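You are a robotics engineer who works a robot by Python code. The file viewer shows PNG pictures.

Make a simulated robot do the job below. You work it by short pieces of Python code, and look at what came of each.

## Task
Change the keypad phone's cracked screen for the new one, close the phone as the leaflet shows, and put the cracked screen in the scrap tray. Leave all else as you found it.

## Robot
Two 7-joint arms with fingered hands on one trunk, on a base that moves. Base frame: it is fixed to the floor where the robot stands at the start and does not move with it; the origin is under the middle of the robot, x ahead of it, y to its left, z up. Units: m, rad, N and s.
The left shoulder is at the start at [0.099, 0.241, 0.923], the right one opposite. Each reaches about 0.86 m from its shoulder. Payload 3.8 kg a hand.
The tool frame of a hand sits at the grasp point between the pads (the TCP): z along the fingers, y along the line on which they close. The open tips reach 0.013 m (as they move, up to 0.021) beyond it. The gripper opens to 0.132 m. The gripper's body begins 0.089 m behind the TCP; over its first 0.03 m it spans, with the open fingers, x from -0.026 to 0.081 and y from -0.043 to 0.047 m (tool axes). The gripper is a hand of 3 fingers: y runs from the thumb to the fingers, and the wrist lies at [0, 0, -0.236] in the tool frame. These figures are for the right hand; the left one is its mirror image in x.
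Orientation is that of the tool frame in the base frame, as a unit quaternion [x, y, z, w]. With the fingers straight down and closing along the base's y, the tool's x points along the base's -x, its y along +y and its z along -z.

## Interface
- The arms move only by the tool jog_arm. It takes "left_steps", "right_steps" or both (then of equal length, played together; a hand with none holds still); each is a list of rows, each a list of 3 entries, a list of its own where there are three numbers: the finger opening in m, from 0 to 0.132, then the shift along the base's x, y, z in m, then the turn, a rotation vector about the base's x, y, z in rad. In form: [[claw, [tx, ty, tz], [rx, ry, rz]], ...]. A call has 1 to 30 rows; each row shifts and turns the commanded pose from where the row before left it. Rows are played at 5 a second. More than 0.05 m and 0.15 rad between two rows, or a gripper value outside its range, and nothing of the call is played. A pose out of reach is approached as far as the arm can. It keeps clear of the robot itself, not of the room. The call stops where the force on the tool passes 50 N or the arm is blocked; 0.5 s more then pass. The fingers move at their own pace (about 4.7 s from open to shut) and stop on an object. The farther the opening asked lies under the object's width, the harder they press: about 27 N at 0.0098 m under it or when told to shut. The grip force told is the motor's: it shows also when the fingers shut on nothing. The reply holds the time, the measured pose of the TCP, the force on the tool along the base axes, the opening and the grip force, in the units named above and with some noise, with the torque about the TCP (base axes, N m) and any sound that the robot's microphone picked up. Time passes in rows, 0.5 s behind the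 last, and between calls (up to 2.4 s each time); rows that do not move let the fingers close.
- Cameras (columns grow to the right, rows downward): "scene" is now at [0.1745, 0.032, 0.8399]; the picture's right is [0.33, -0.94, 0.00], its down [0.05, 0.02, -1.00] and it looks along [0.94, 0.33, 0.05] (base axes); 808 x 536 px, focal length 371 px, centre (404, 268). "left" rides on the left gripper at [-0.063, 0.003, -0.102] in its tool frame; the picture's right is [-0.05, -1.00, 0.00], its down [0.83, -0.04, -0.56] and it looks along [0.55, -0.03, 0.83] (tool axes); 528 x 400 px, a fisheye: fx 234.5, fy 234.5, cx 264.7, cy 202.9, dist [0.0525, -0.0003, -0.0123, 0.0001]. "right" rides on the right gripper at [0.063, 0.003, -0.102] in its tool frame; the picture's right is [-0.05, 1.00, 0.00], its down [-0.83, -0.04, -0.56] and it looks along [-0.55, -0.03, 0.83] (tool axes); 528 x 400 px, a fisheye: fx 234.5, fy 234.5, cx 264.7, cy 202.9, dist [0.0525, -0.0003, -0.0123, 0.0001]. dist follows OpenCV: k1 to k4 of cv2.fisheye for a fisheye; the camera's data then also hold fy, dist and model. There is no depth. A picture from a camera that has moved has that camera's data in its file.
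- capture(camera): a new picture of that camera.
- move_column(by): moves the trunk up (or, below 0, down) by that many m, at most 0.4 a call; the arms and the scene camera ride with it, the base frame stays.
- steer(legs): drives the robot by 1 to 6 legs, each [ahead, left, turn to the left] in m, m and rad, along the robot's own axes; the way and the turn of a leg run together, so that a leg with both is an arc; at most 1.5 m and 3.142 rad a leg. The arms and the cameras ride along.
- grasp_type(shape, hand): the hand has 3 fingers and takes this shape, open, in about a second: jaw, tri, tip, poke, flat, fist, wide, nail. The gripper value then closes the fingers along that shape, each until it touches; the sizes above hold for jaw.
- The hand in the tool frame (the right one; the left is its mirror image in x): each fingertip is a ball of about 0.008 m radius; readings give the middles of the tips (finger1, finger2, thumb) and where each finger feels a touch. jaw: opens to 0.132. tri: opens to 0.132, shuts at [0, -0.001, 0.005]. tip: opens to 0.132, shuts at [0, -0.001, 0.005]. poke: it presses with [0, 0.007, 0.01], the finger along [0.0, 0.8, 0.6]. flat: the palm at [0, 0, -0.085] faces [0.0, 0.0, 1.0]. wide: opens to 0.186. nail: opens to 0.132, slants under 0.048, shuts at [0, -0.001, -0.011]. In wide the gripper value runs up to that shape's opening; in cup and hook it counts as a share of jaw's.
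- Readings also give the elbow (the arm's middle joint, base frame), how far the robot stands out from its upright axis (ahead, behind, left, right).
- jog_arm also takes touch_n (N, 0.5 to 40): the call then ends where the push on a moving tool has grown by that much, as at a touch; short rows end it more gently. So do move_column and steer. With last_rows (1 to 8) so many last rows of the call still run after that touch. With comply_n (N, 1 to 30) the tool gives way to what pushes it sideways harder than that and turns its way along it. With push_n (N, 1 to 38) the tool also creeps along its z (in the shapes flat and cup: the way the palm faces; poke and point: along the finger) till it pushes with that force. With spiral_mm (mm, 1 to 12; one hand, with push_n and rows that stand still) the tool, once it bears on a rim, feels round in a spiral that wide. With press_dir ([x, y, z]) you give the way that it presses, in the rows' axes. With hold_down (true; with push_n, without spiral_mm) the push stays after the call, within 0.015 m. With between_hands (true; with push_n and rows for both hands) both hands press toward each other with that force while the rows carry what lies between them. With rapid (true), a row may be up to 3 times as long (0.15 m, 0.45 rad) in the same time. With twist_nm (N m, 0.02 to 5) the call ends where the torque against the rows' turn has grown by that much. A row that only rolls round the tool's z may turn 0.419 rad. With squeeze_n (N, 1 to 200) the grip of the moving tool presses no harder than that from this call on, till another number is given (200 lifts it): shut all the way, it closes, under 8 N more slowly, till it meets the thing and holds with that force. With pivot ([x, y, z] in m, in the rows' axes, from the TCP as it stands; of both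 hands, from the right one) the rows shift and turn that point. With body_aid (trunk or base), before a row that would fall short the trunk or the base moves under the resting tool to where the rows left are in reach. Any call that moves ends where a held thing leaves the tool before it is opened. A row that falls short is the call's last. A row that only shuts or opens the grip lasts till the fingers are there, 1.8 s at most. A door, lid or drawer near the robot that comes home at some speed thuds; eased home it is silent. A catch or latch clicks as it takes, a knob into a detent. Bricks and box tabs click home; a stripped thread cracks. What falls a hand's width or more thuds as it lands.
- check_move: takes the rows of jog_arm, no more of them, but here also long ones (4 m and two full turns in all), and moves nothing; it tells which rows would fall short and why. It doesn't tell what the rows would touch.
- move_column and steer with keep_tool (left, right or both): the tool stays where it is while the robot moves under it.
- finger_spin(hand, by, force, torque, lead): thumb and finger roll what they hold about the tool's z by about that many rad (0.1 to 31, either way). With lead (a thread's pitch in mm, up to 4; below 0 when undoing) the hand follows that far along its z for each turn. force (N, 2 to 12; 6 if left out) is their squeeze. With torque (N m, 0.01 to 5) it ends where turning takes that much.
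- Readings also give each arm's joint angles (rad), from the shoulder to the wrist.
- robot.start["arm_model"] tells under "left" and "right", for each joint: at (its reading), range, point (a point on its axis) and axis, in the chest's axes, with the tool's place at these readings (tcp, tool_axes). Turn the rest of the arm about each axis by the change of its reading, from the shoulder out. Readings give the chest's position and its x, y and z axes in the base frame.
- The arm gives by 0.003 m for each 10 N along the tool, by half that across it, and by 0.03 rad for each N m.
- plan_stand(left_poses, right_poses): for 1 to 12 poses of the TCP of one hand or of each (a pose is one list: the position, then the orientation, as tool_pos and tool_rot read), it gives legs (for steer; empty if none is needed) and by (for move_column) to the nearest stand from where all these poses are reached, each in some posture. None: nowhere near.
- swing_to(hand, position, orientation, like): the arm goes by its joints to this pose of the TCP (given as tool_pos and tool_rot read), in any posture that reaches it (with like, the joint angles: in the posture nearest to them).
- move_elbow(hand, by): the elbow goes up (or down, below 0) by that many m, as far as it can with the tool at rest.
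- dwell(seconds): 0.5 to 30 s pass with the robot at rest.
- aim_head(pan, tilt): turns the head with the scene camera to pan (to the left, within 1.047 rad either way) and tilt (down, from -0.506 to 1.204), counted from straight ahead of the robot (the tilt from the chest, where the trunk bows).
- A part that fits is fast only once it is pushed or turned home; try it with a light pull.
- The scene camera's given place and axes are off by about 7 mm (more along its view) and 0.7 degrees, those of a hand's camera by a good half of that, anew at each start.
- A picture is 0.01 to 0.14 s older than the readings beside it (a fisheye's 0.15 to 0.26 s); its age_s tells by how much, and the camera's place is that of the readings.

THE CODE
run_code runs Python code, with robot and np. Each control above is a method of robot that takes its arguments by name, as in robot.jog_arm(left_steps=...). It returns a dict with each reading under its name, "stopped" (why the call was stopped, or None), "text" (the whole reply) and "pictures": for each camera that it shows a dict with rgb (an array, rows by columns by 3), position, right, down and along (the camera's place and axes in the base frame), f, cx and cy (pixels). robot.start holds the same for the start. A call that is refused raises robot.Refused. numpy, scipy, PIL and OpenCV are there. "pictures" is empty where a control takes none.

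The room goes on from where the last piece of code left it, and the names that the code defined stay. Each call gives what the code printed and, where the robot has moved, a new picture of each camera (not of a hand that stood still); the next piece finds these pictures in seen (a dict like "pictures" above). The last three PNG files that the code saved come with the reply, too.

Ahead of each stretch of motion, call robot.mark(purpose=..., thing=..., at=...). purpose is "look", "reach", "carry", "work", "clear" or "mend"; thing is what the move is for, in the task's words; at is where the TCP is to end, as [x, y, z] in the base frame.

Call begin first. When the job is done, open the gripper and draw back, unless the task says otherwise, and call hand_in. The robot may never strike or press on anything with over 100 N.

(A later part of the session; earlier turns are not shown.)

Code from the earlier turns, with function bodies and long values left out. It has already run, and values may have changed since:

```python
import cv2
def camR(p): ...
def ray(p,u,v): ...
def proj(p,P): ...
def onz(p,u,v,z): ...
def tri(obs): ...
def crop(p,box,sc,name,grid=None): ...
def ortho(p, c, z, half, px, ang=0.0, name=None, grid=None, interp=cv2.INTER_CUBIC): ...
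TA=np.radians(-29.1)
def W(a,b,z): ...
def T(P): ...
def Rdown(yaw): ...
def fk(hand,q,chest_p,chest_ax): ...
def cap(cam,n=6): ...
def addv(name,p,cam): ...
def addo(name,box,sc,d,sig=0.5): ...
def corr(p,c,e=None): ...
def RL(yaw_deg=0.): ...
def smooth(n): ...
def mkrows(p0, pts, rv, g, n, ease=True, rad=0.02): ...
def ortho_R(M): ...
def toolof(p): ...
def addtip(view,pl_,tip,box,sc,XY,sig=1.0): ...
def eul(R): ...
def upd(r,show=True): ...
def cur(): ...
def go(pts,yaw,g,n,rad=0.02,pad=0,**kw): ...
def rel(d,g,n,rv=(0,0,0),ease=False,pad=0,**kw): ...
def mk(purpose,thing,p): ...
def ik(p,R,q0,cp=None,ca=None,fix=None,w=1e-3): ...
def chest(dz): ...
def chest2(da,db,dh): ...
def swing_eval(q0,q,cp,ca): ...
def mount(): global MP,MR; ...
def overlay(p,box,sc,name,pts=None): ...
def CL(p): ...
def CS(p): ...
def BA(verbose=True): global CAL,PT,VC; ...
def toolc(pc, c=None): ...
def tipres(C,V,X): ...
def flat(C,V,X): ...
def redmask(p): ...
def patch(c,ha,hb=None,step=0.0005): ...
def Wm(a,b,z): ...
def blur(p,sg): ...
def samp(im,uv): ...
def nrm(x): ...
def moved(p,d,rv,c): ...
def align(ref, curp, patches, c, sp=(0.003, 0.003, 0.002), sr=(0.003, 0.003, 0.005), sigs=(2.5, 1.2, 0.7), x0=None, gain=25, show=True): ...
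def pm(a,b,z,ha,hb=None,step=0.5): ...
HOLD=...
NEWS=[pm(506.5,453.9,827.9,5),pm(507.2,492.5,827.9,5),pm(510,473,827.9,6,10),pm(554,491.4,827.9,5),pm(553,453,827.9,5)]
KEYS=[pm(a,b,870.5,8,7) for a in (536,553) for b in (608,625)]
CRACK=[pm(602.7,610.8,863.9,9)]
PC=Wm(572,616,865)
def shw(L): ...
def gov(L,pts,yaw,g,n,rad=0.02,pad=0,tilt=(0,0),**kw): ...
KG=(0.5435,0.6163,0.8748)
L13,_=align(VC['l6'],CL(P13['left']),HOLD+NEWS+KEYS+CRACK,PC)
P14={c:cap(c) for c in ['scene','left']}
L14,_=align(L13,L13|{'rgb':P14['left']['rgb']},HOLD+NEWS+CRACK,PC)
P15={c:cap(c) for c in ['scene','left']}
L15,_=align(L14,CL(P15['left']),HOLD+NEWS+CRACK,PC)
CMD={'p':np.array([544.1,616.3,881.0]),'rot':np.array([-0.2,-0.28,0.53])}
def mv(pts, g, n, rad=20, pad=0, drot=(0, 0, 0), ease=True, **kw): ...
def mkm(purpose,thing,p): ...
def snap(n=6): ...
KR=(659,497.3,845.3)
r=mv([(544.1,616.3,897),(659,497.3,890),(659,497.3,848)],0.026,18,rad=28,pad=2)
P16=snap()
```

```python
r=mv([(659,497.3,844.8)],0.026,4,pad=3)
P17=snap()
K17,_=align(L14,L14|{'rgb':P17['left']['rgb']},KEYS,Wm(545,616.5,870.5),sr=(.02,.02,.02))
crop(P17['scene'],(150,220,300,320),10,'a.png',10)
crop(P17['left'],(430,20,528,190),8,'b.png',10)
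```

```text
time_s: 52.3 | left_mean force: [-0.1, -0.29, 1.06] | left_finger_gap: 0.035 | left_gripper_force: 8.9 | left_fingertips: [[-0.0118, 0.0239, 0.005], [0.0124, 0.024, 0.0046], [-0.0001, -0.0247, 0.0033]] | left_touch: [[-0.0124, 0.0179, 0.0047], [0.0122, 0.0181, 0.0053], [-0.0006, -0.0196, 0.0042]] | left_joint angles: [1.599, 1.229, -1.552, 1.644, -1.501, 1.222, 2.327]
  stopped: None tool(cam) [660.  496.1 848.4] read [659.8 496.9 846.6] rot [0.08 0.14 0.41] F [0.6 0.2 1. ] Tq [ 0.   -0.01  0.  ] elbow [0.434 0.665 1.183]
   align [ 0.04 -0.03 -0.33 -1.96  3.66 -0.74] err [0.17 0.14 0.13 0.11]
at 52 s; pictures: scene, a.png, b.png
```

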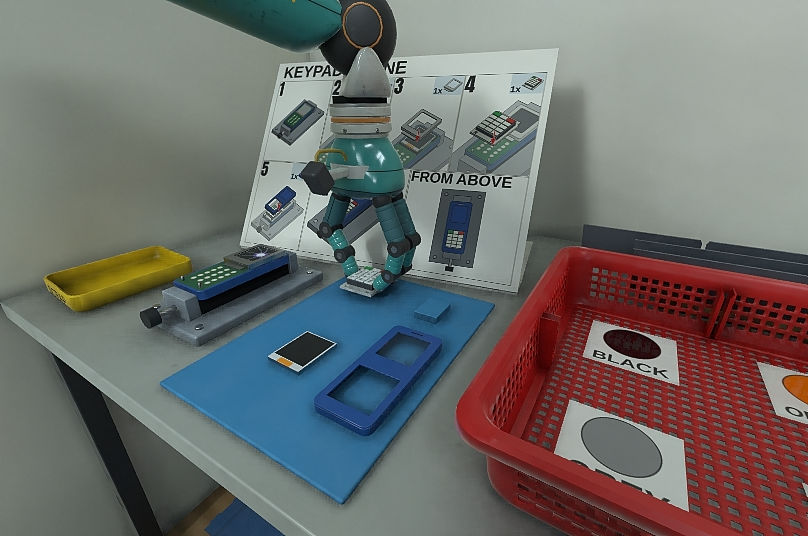

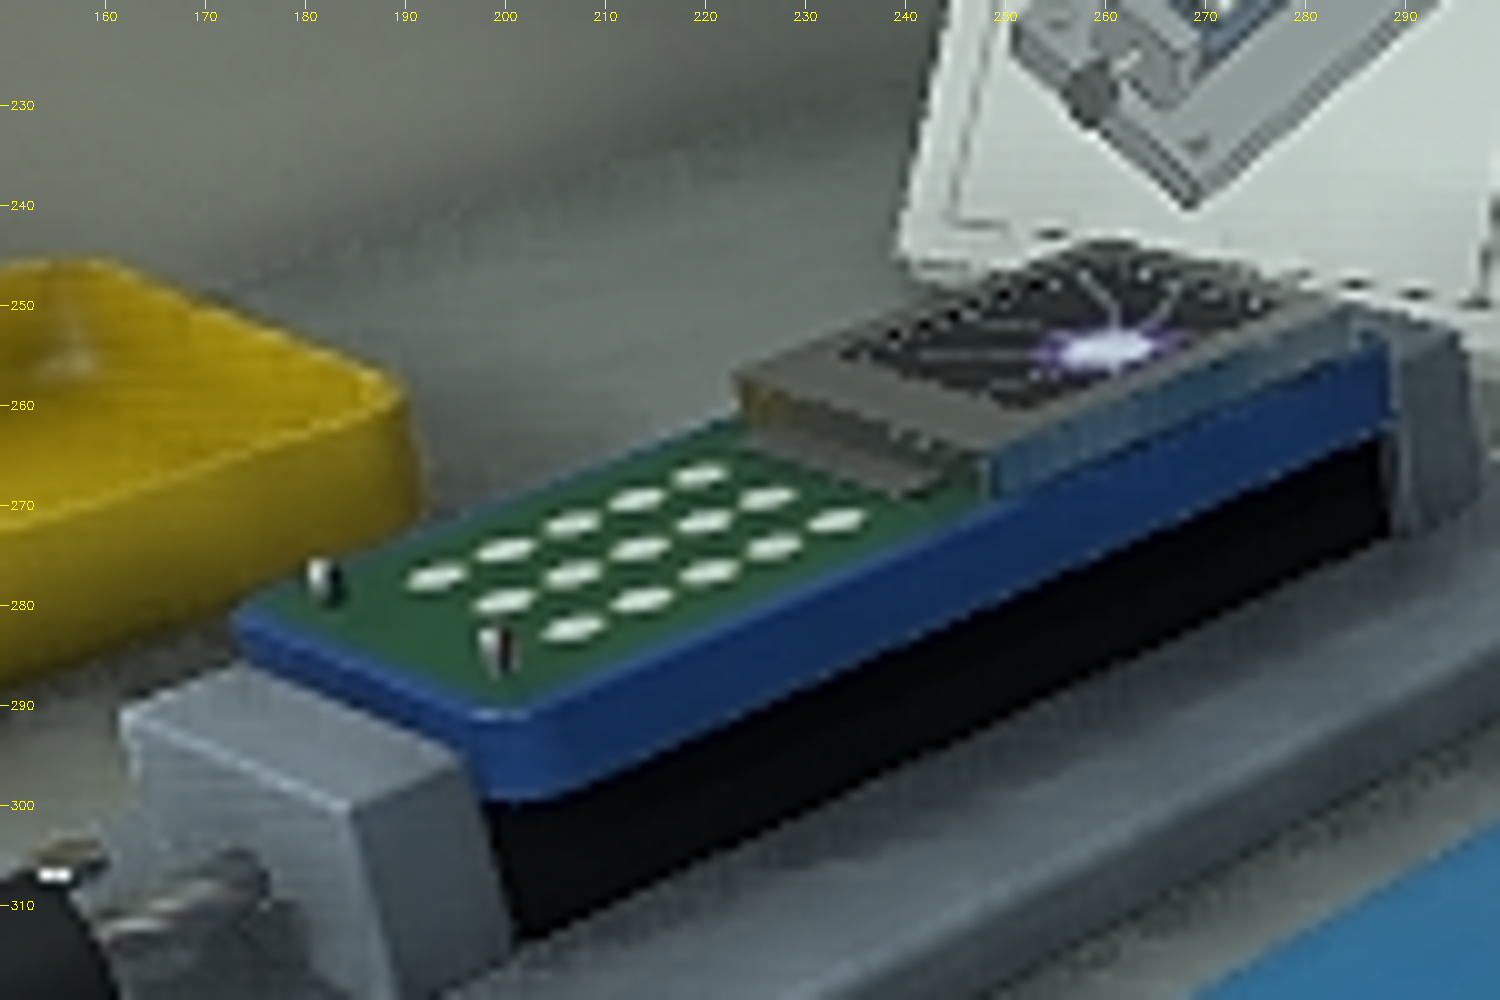

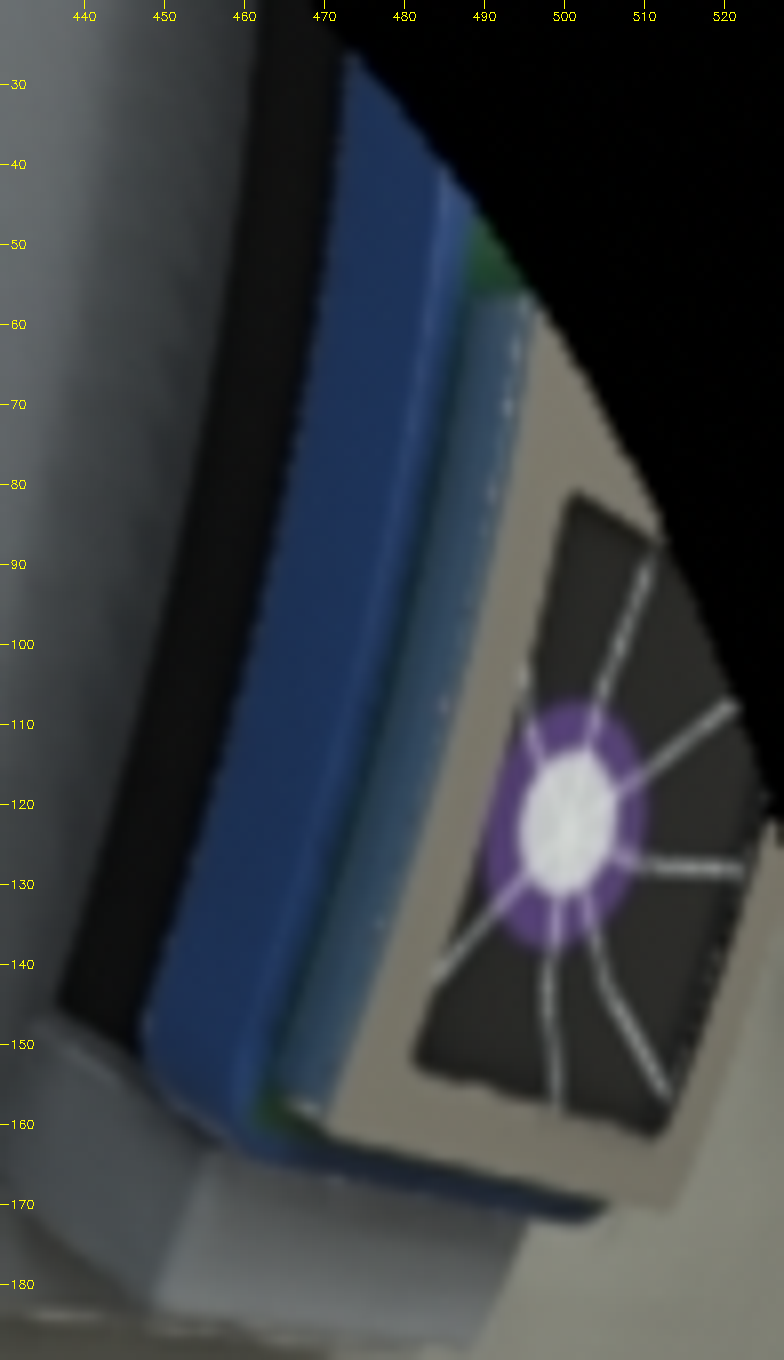

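```python
mkm("clear","keypad",(659,497.3,845.3))
r=mv([(659,497.3,845.2)],0.046,1,pad=1)
P18=snap()
K18,_=align(L14,L14|{'rgb':P18['left']['rgb']},KEYS,Wm(545,616.5,870.5),sr=(.02,.02,.02))
mkm("reach","screen frame",(599.3,616.7,876))
r=mv([(659,497.3,893),(599.3,616.7,897),(599.3,616.7,876)],0.052,16,rad=28,pad=2)
P19=snap()
L19,_=align(VC['l6'],CL(P19['left']),[HOLD[i] for i in (0,1,7)]+NEWS+CRACK,PC); shw(L19)
crop(P19['scene'],(160,215,310,315),10,'a.png',10)
ortho(L19,Wm(590,616.7,0),0.8657,0.06,0.0001,TA,'b.png',0.01);
```

```text
time_s: 53.5 | left_finger_gap: 0.0456 | left_gripper_force: 0.1 | left_fingertips: [[-0.0117, 0.0299, 0.0049], [0.0124, 0.0301, 0.0047], [0.0, -0.0317, 0.0033]] | left_joint angles: [1.597, 1.229, -1.552, 1.644, -1.501, 1.222, 2.327]
  stopped: None tool(cam) [660.  496.2 848. ] read [659.8 496.9 846.3] rot [0.08 0.15 0.41] F [-0.1 -0.6  0.5] Tq [-0.01  0.02  0.01] elbow [0.432 0.663 1.184]
   align [-0.19  0.04 -0.26  1.52  7.88 -0.01] err [0.34 0.26 0.24 0.18]
time_s: 57.2 | left_mean force: [0.01, -0.17, 0.01] | left_finger_gap: 0.0525 | left_gripper_force: 0.1 | left_fingertips: [[-0.0123, 0.0341, 0.005], [0.0128, 0.0339, 0.0051], [0.0003, -0.0355, 0.0043]] | left_joint angles: [1.545, 1.587, -1.55, 1.784, -1.44, 1.203, 2.087]
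  stopped: None tool(cam) [599.1 617.2 876.7] read [600.3 614.9 879.1] rot [0.17 0.17 0.42] F [-0.4 -0.  -0.5] Tq [0.01 0.   0.03] elbow [0.34  0.724 1.216]
   align [-0.44 -0.93 -0.11 -1.42 -0.32  0.75] err [0.54 1.05 0.12 0.13 0.08 0.08 0.17 0.1  0.16]
   tool [598.64 616.29 876.62] [0.09 0.15 0.46]
at 57 s; pictures: scene, left, a.png, b.png
```

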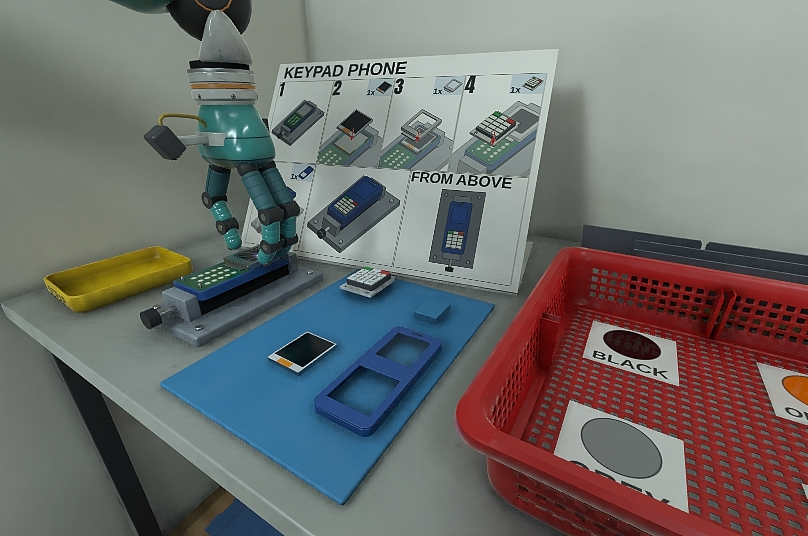

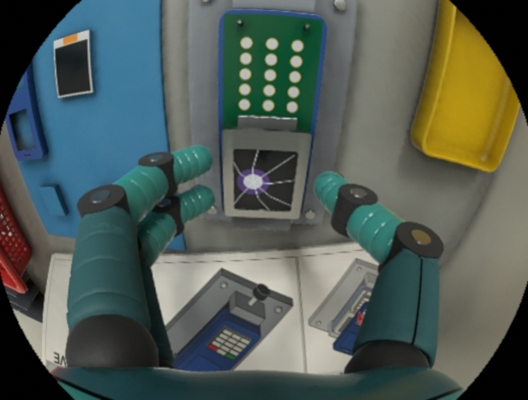

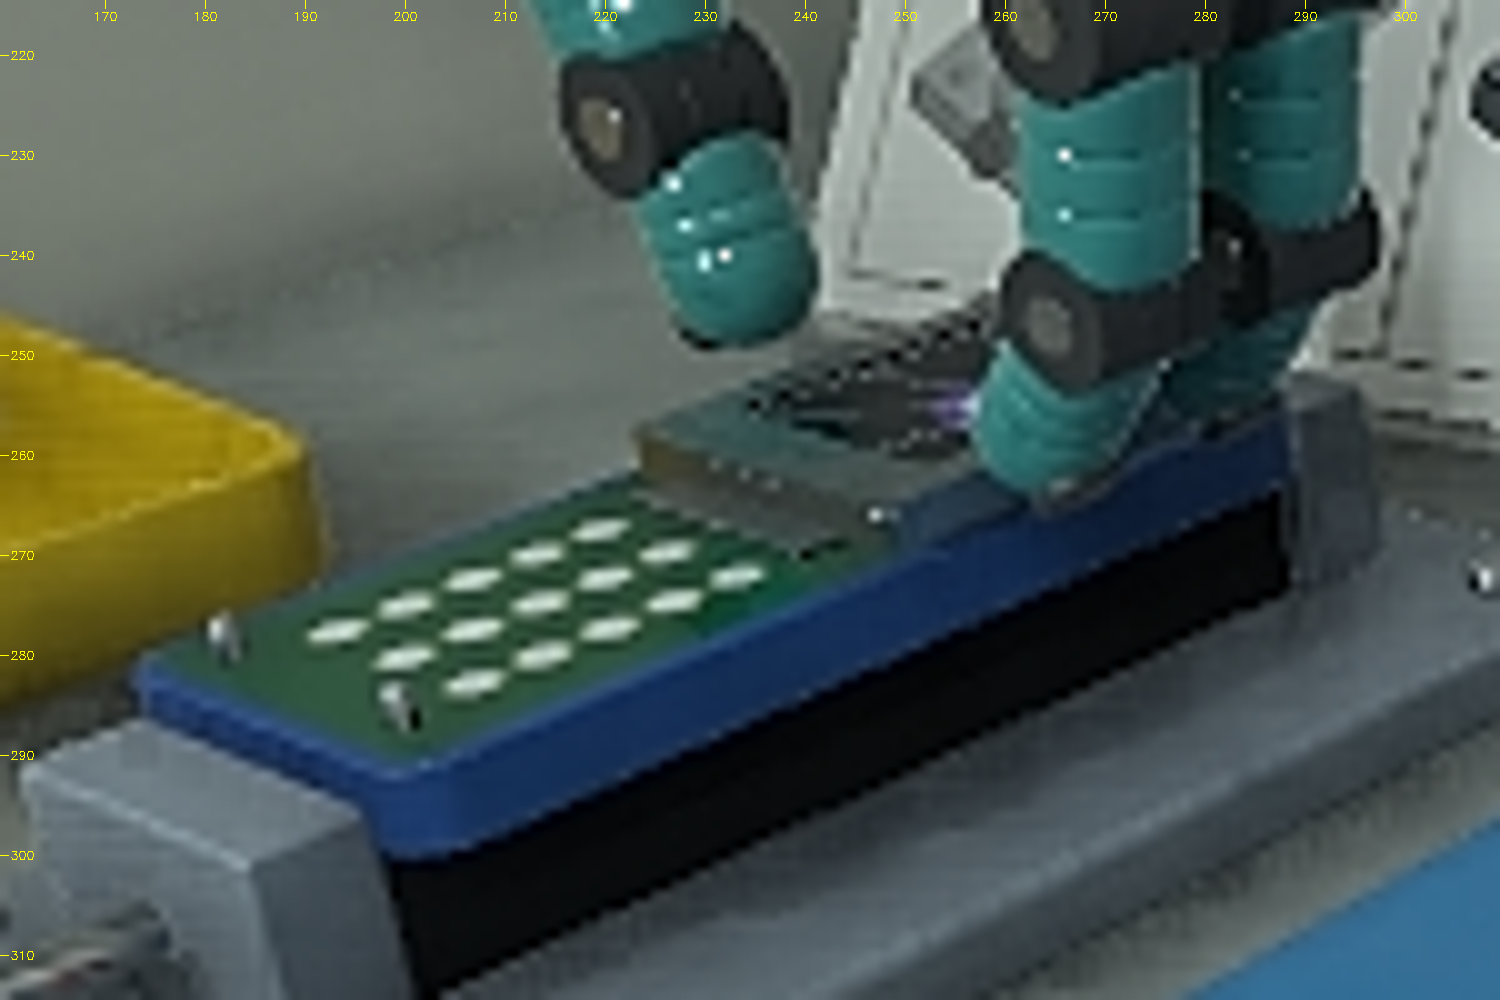

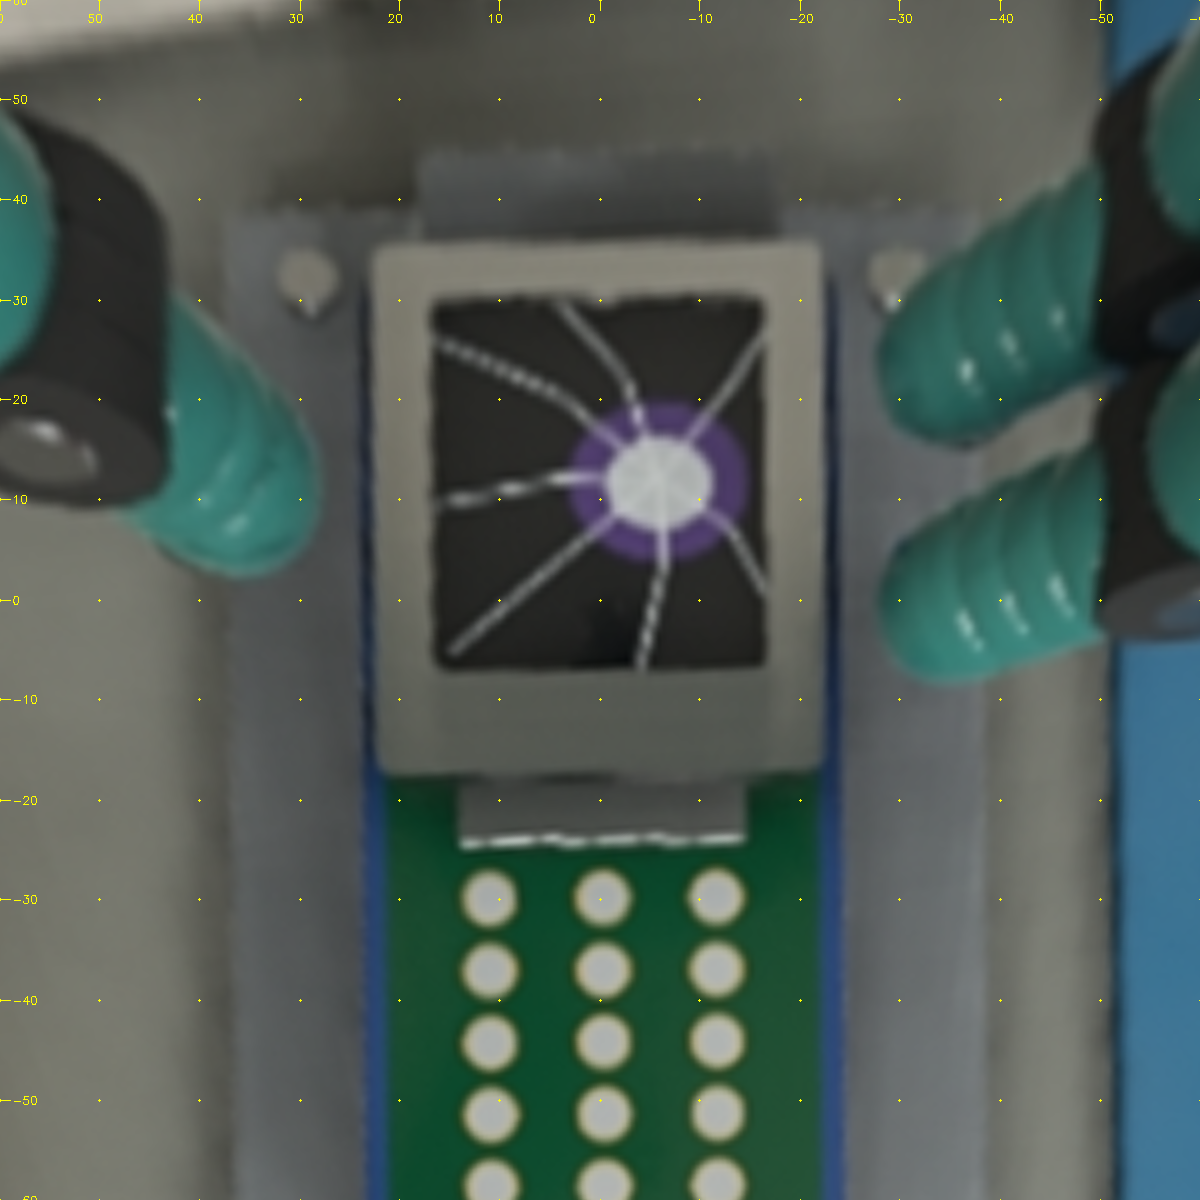

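```python
def dots(L,z=859.5):
    im=ortho(L,Wm(545,616.5,0),z/1000,0.03,0.0001,TA).astype(float)
    m=(im[...,2]>0.5*(np.percentile(im[150:450,150:450,2],97)+np.median(im[150:450,150:450,2]))).astype(np.uint8)
    n,lab,st,ce=cv2.connectedComponentsWithStats(m); o=[]
    for i in range(1,n):
        if 1300<st[i,4]<3000 and 40<st[i,2]<65 and 40<st[i,3]<65: o.append((545+30-(ce[i,1]+.5)*0.1,616.5+30-(ce[i,0]+.5)*0.1))
    return np.array(o)
D=dots(L19); print(D.round(2), D.mean(0))
DOTS=[pm(a,b,859.5,3.7) for a,b in D]
FG=(599.7,616.9,869.6)
mkm("reach","screen frame",FG)
r=mv([FG],0.052,3,pad=1)
P20a=snap()
r=mv([FG],0.034,1,pad=4,squeeze_n=12)
P20=snap()
L20,_=align(L19,CL(P20['left']),DOTS+NEWS,PC); shw(L20)
crop(P20['scene'],(160,215,310,315),10,'a.png',10)
ortho(L20,Wm(590,616.7,0),0.8657,0.06,0.0001,TA,'b.png',0.01);
```

```text
[[561.29 604.6 ]
 [561.07 628.48]
 [561.2  616.54]
 [553.68 604.54]
 [553.5  628.45]
 [553.58 616.5 ]
 [546.11 604.48]
 [545.9  628.41]
 [546.04 616.44]
 [538.4  616.36]
 [538.51 604.41]
 [538.29 628.34]
 [530.91 604.38]
 [530.7  628.27]
 [530.78 616.31]] [545.9982 616.4323]
time_s: 58.3 | left_finger_gap: 0.0525 | left_gripper_force: 0.1 | left_fingertips: [[-0.0123, 0.0341, 0.005], [0.0128, 0.0339, 0.0051], [0.0003, -0.0355, 0.0043]] | left_joint angles: [1.534, 1.578, -1.552, 1.777, -1.445, 1.19, 2.089]
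  stopped: None tool(cam) [600.8 615.4 871.1] read [600.8 616.4 872.6] rot [0.07 0.11 0.46] F [-0.3  0.2 -1.6] Tq [-0.01  0.   -0.01] elbow [0.343 0.726 1.215]
time_s: 60.3 | left_mean force: [-0.5, -0.63, 3.52] | left_finger_gap: 0.0347 | left_gripper_force: 5.1 | left_fingertips: [[-0.0119, 0.0258, 0.0048], [0.0119, 0.0248, 0.0041], [-0.0002, -0.023, 0.0014]] | left_touch: [[-0.0118, 0.0209, 0.0104], [0.0105, 0.021, 0.0095], [0.0004, -0.0233, 0.0108]] | left_joint angles: [1.541, 1.58, -1.548, 1.778, -1.445, 1.197, 2.091]
  stopped: None tool(cam) [601.8 614.6 876.9] read [600.8 615.6 875.9] rot [ 0.21 -0.1   0.43] F [-0.2 -1.6  8.7] Tq [0.11 0.01 0.  ] elbow [0.341 0.729 1.216]
   align [-1.78  0.28 -2.52 -1.16  0.94  0.28] err [0.03 0.04 0.05 0.03 0.05 0.04 0.03 0.06 0.04 0.04 0.04 0.05 0.05 0.03
 0.03 0.64 0.03 0.04 0.11 0.14]
   tool [600.05 614.94 874.38] [ 0.14 -0.05  0.44]
at 60 s; pictures: scene, left, a.png, b.png
```

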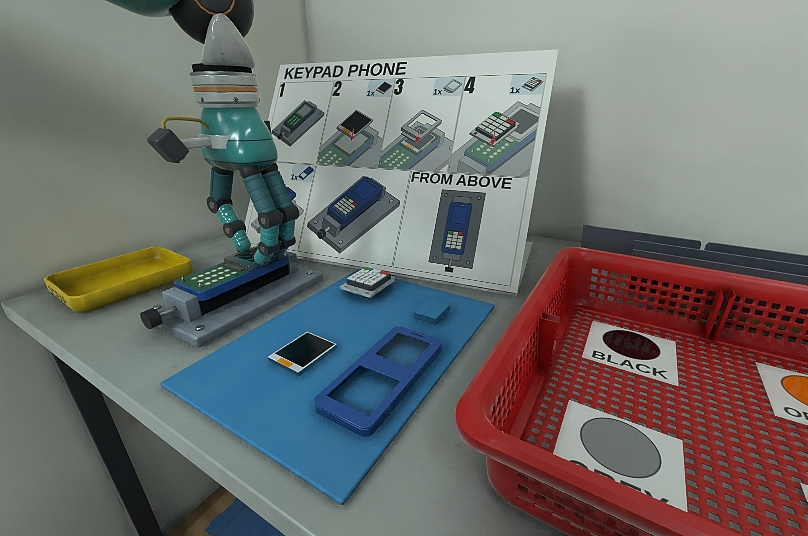

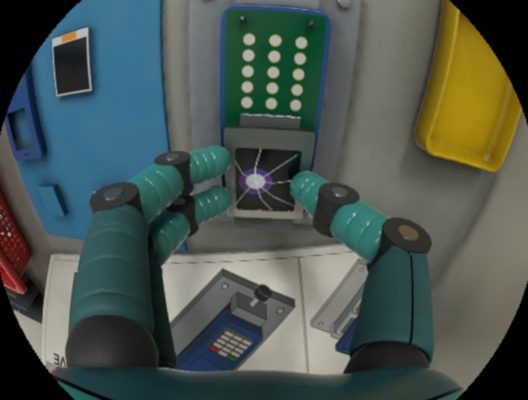

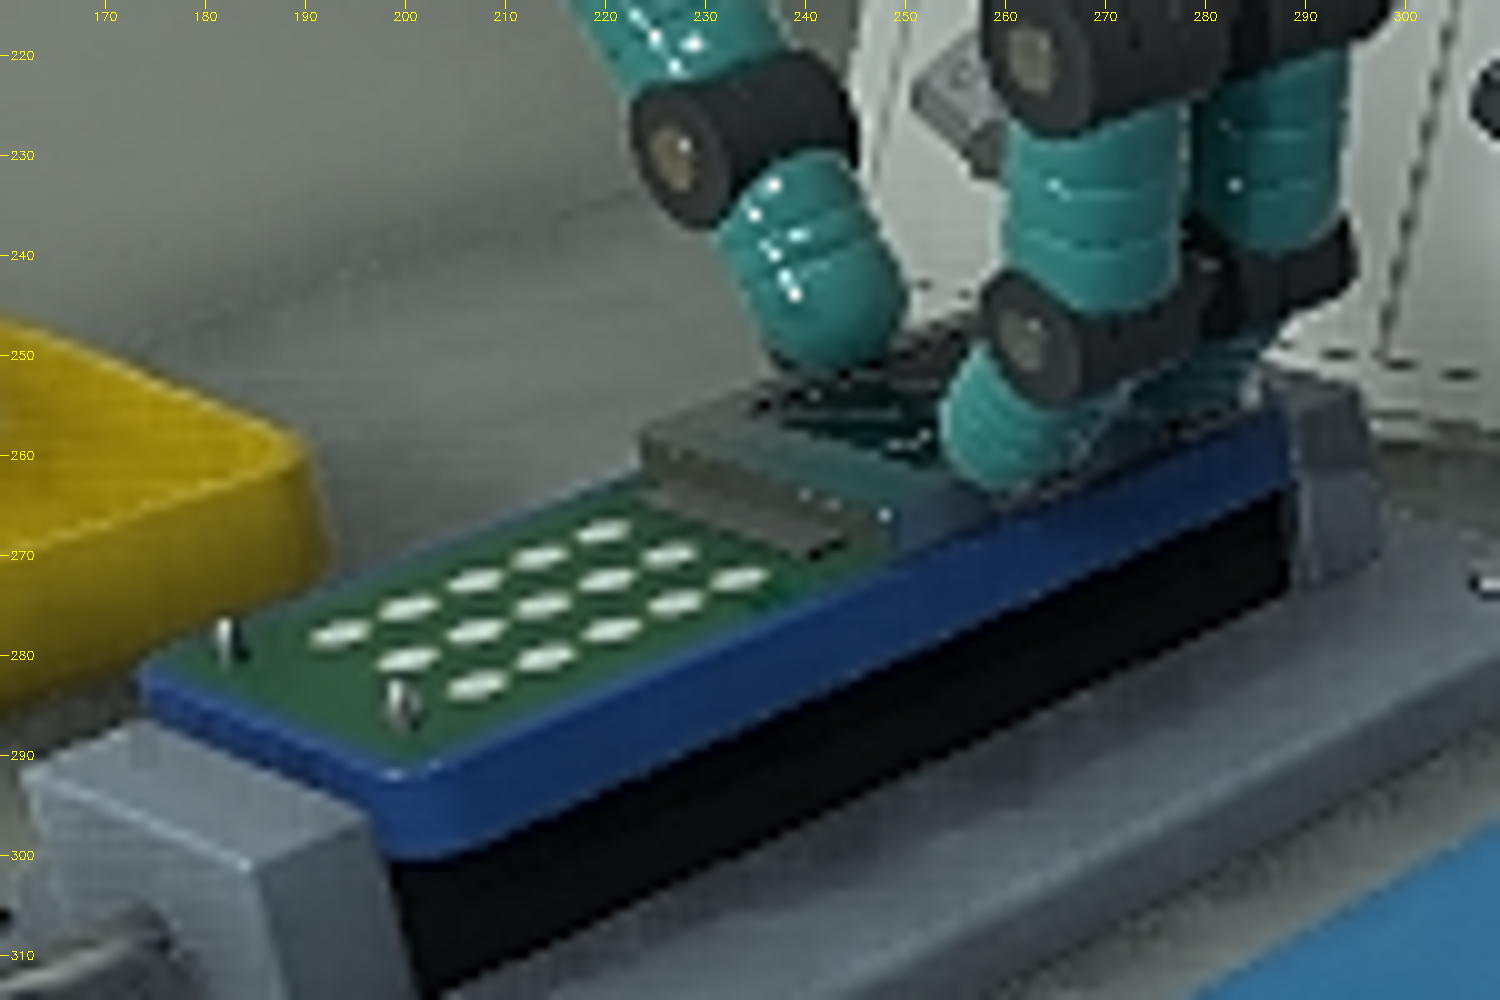

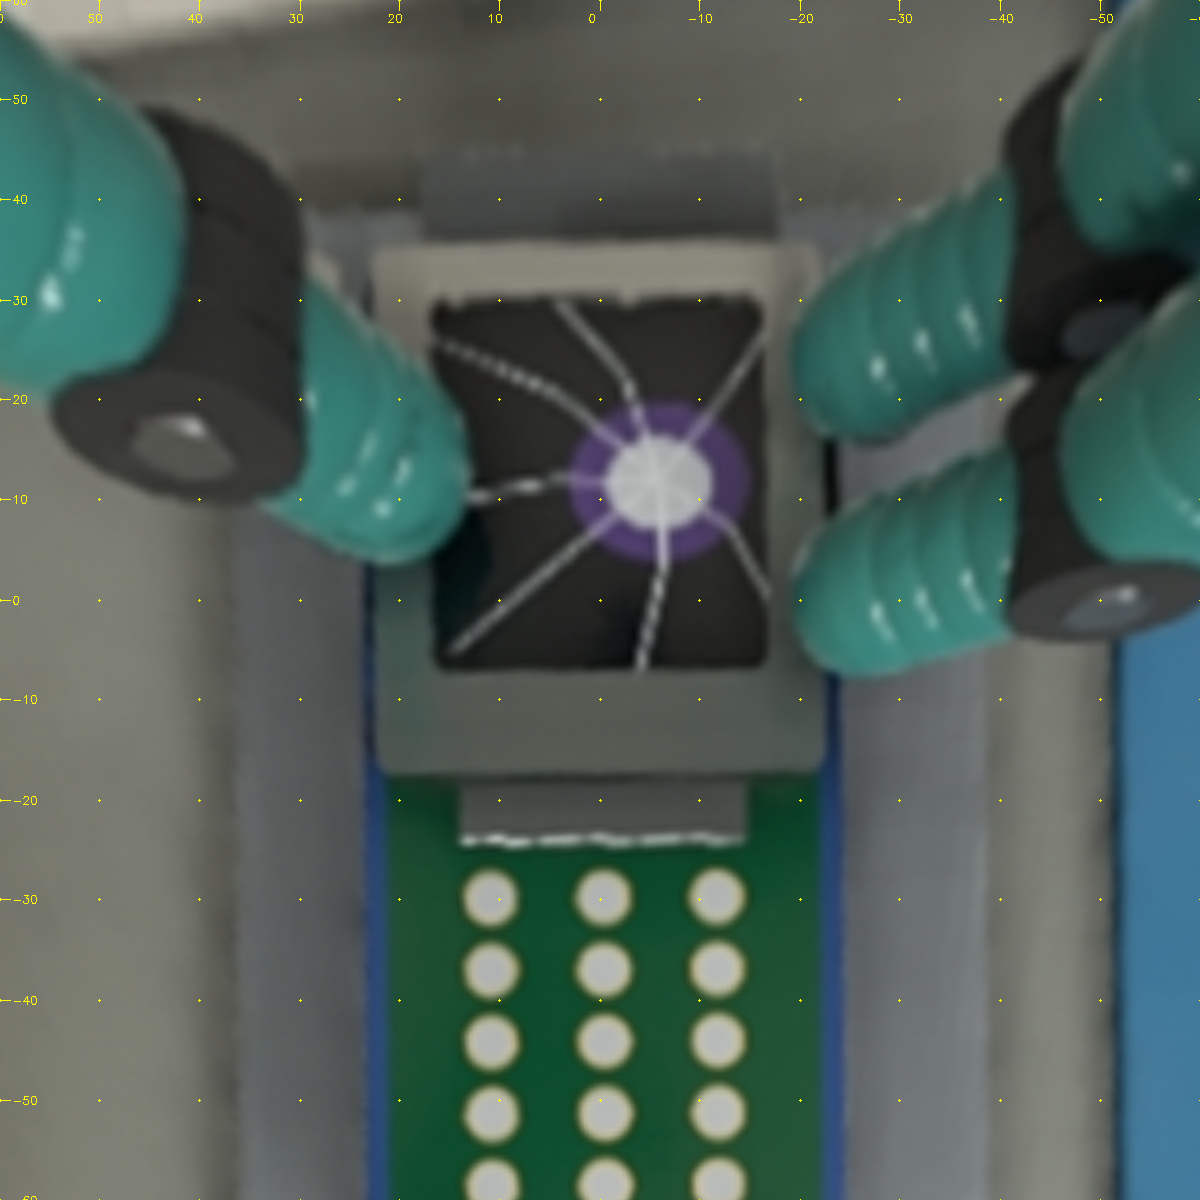

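```python
mkm("mend","screen frame",(599.7,616.9,880))
r=mv([(599.7,616.9,880)],0.055,4)
r=upd(robot.grasp_type(shape='nail',hand='left'))
r=mv([(599.7,616.9,878)],0.048,4,pad=12)
P21=snap()
L21,_=align(L19,CL(P21['left']),DOTS+NEWS,PC); shw(L21)
crop(P21['scene'],(160,195,320,305),9,'a.png',10)
crop(L21,(130,90,400,290),5,'b.png',10)
```

```text
time_s: 61.5 | left_finger_gap: 0.0537 | left_gripper_force: 0.1 | left_fingertips: [[-0.0126, 0.0352, 0.0049], [0.0118, 0.0353, 0.0049], [0.0, -0.036, 0.0041]] | left_joint angles: [1.548, 1.588, -1.541, 1.78, -1.435, 1.215, 2.084]
  stopped: None tool(cam) [600.2 615.5 883.1] read [600.9 616.2 883.8] rot [0.09 0.15 0.55] F [-0.5 -1.4  0. ] Tq [-0.01 -0.02  0.  ] elbow [0.343 0.727 1.217]
time_s: 62.4 | left_finger_gap: 0.1315 | left_gripper_force: 0.0 | left_fingertips: [[-0.0119, 0.0732, 0.0059], [0.0119, 0.0722, 0.005], [0.0004, -0.074, 0.0047]] | left_joint angles: [1.548, 1.588, -1.541, 1.778, -1.435, 1.215, 2.084]
  stopped: None tool(cam) [600.2 615.6 882.9] read [600.9 616.2 883.7] rot [0.11 0.16 0.53] F [-0.6  0.3  0. ] Tq [-0.02  0.01 -0.02] elbow [0.343 0.727 1.217]
time_s: 67.4 | left_mean force: [0.03, -0.24, -0.04] | left_finger_gap: 0.0488 | left_gripper_force: 0.0 | left_fingertips: [[-0.0118, 0.0321, -0.0108], [0.0122, 0.031, -0.0104], [-0.0002, -0.0336, -0.0121]] | left_joint angles: [1.545, 1.587, -1.541, 1.778, -1.436, 1.211, 2.084]
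  stopped: None tool(cam) [601.6 616.  881. ] read [600.5 615.6 879.8] rot [0.09 0.13 0.48] F [-0.1 -0.4 -0.2] Tq [ 0.07 -0.03 -0.03] elbow [0.343 0.727 1.217]
   align [-1.54  0.64 -1.58  0.17  0.58  0.09] err [0.05 0.07 0.06 0.03 0.05 0.06 0.03 0.04 0.05 0.05 0.03 0.05 0.04 0.04
 0.04 0.09 0.04 0.03 0.12 0.09]
   tool [600.09 616.61 879.37] [0.1  0.16 0.49]
at 67 s; pictures: scene, left, a.png, b.png
```

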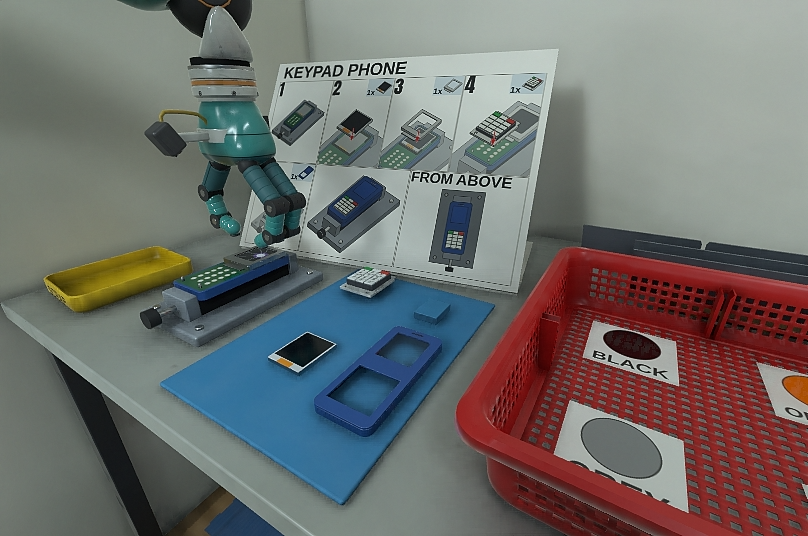

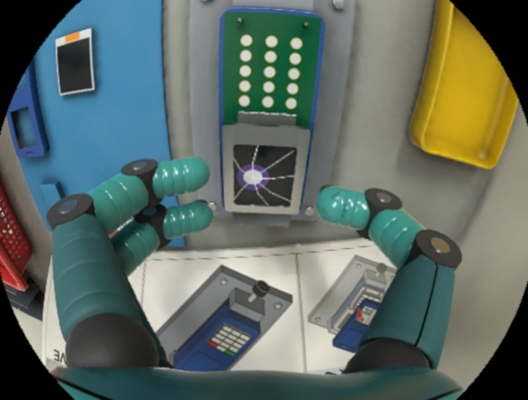

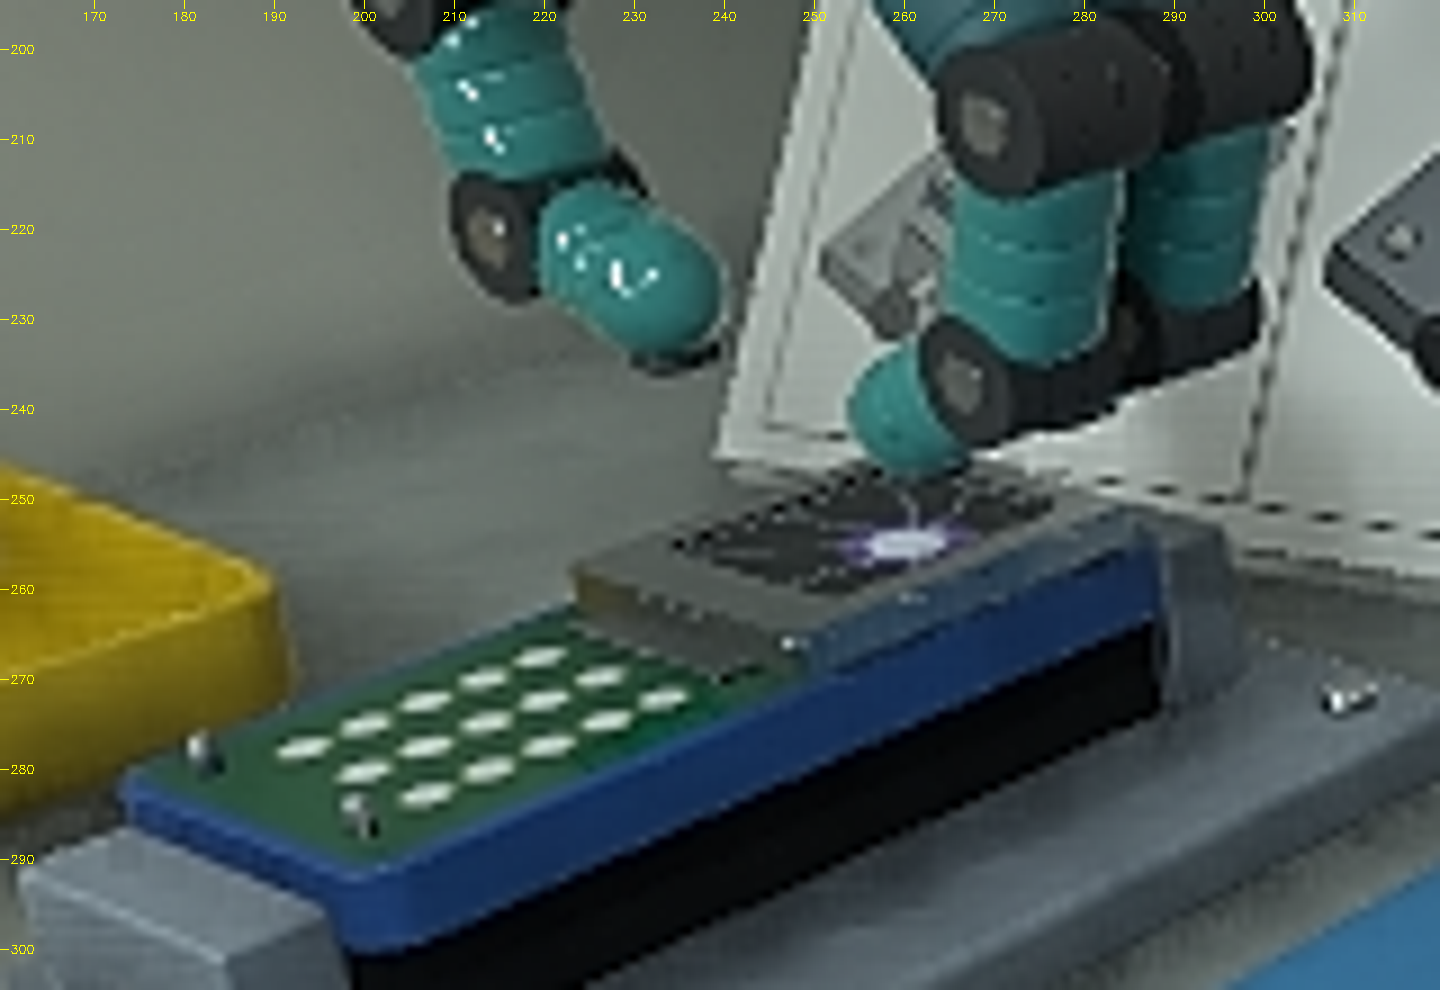

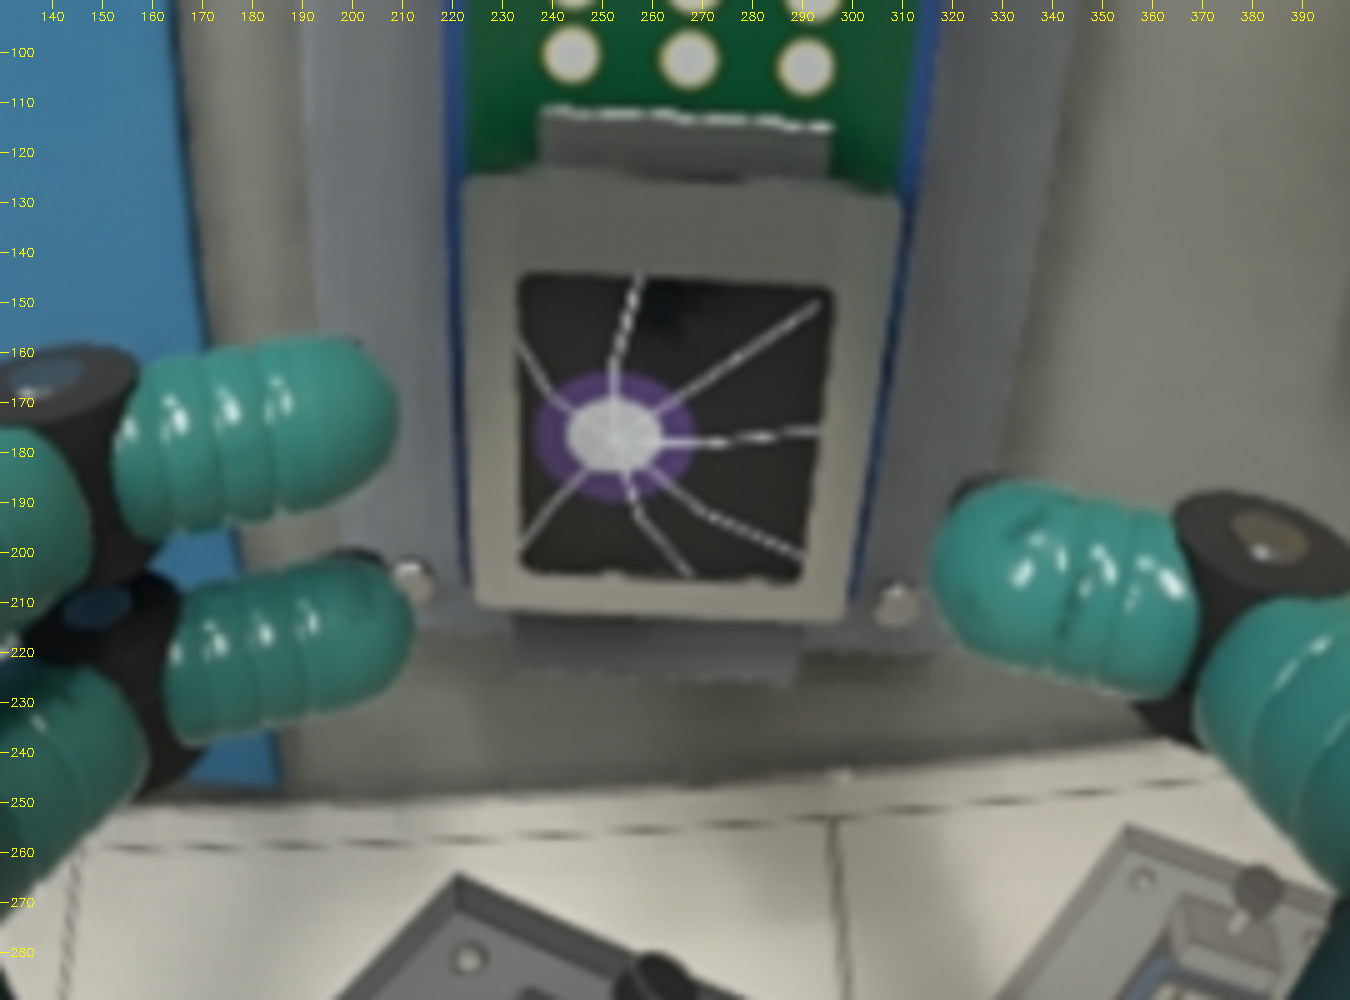

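```python
P21=snap(16); L21['rgb']=P21['left']['rgb']
SP=[pm(499.7,578,833,7),pm(489.3,567.3,830.5,7),pm(502.5,596.8,855,6),pm(490,545.5,823.8,12,6),pm(645.3,579,833,7),pm(444.3,545,823,10),pm(445.3,355.3,823,10),pm(704.7,358,823,10)]+NEWS
def locS(p,pp=None,show=False): return align(VC['s5'],CS(p),pp or SP,CS(p)['position'],sp=(.001,.001,.001),sr=(.001,.001,.001),show=show)[0]
S21=locS(P21['scene'],show=True)
t,R=toolc(L21)
def px(box,sc,X,Y): return box[0]+X/sc-.5,box[1]+Y/sc-.5
for a,b in [((487,238),(1270,535)),((961,382),(45,380)),((655,290),(1010,570)),((910,415),(315,425))]:
    X,e=tri([(S21,*px((160,195),9,*a)),(L21,*px((130,90),5,*b))]); print(R.T@(X-t)*1000,e)
c=np.array([0,-33.6,-12.1])
pts={}
for dy in [0,3,6,9]:
    for dz in [8,10]:
        pts[(dy,dz)]=t+R@((c+[0,dy,dz])/1000)
pts['c']=t+R@c/1000
overlay(S21,(210,205,250,245),24,'a.png',pts)
overlay(L21,(300,175,360,235),16,'b.png',pts)
crop(L21,(180,145,230,235),12,'c.png',10)
```

```text
align [-0.02 -0.25 -0.01  0.17 -0.13  0.12] err [0.29 0.09 0.27 0.07 0.42 0.05 0.06 0.08 0.08 0.12 0.16 0.27 0.13]
[ -9.4709 -53.3804 -19.8261] [array([-0.,  0.]), array([-0.1,  0.1])]
[-19.8458  51.4497 -21.7357] [array([-0.1,  0.1]), array([-0.1,  0.2])]
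[ -0.9586 -31.8056 -13.9632] [array([ 0.1, -0.1]), array([ 0.1, -0.3])]
[-11.8483  31.276  -11.8892] [array([ 0.3, -0.3]), array([ 0.4, -0.9])]
at 67 s; pictures: a.png, b.png, c.png
```

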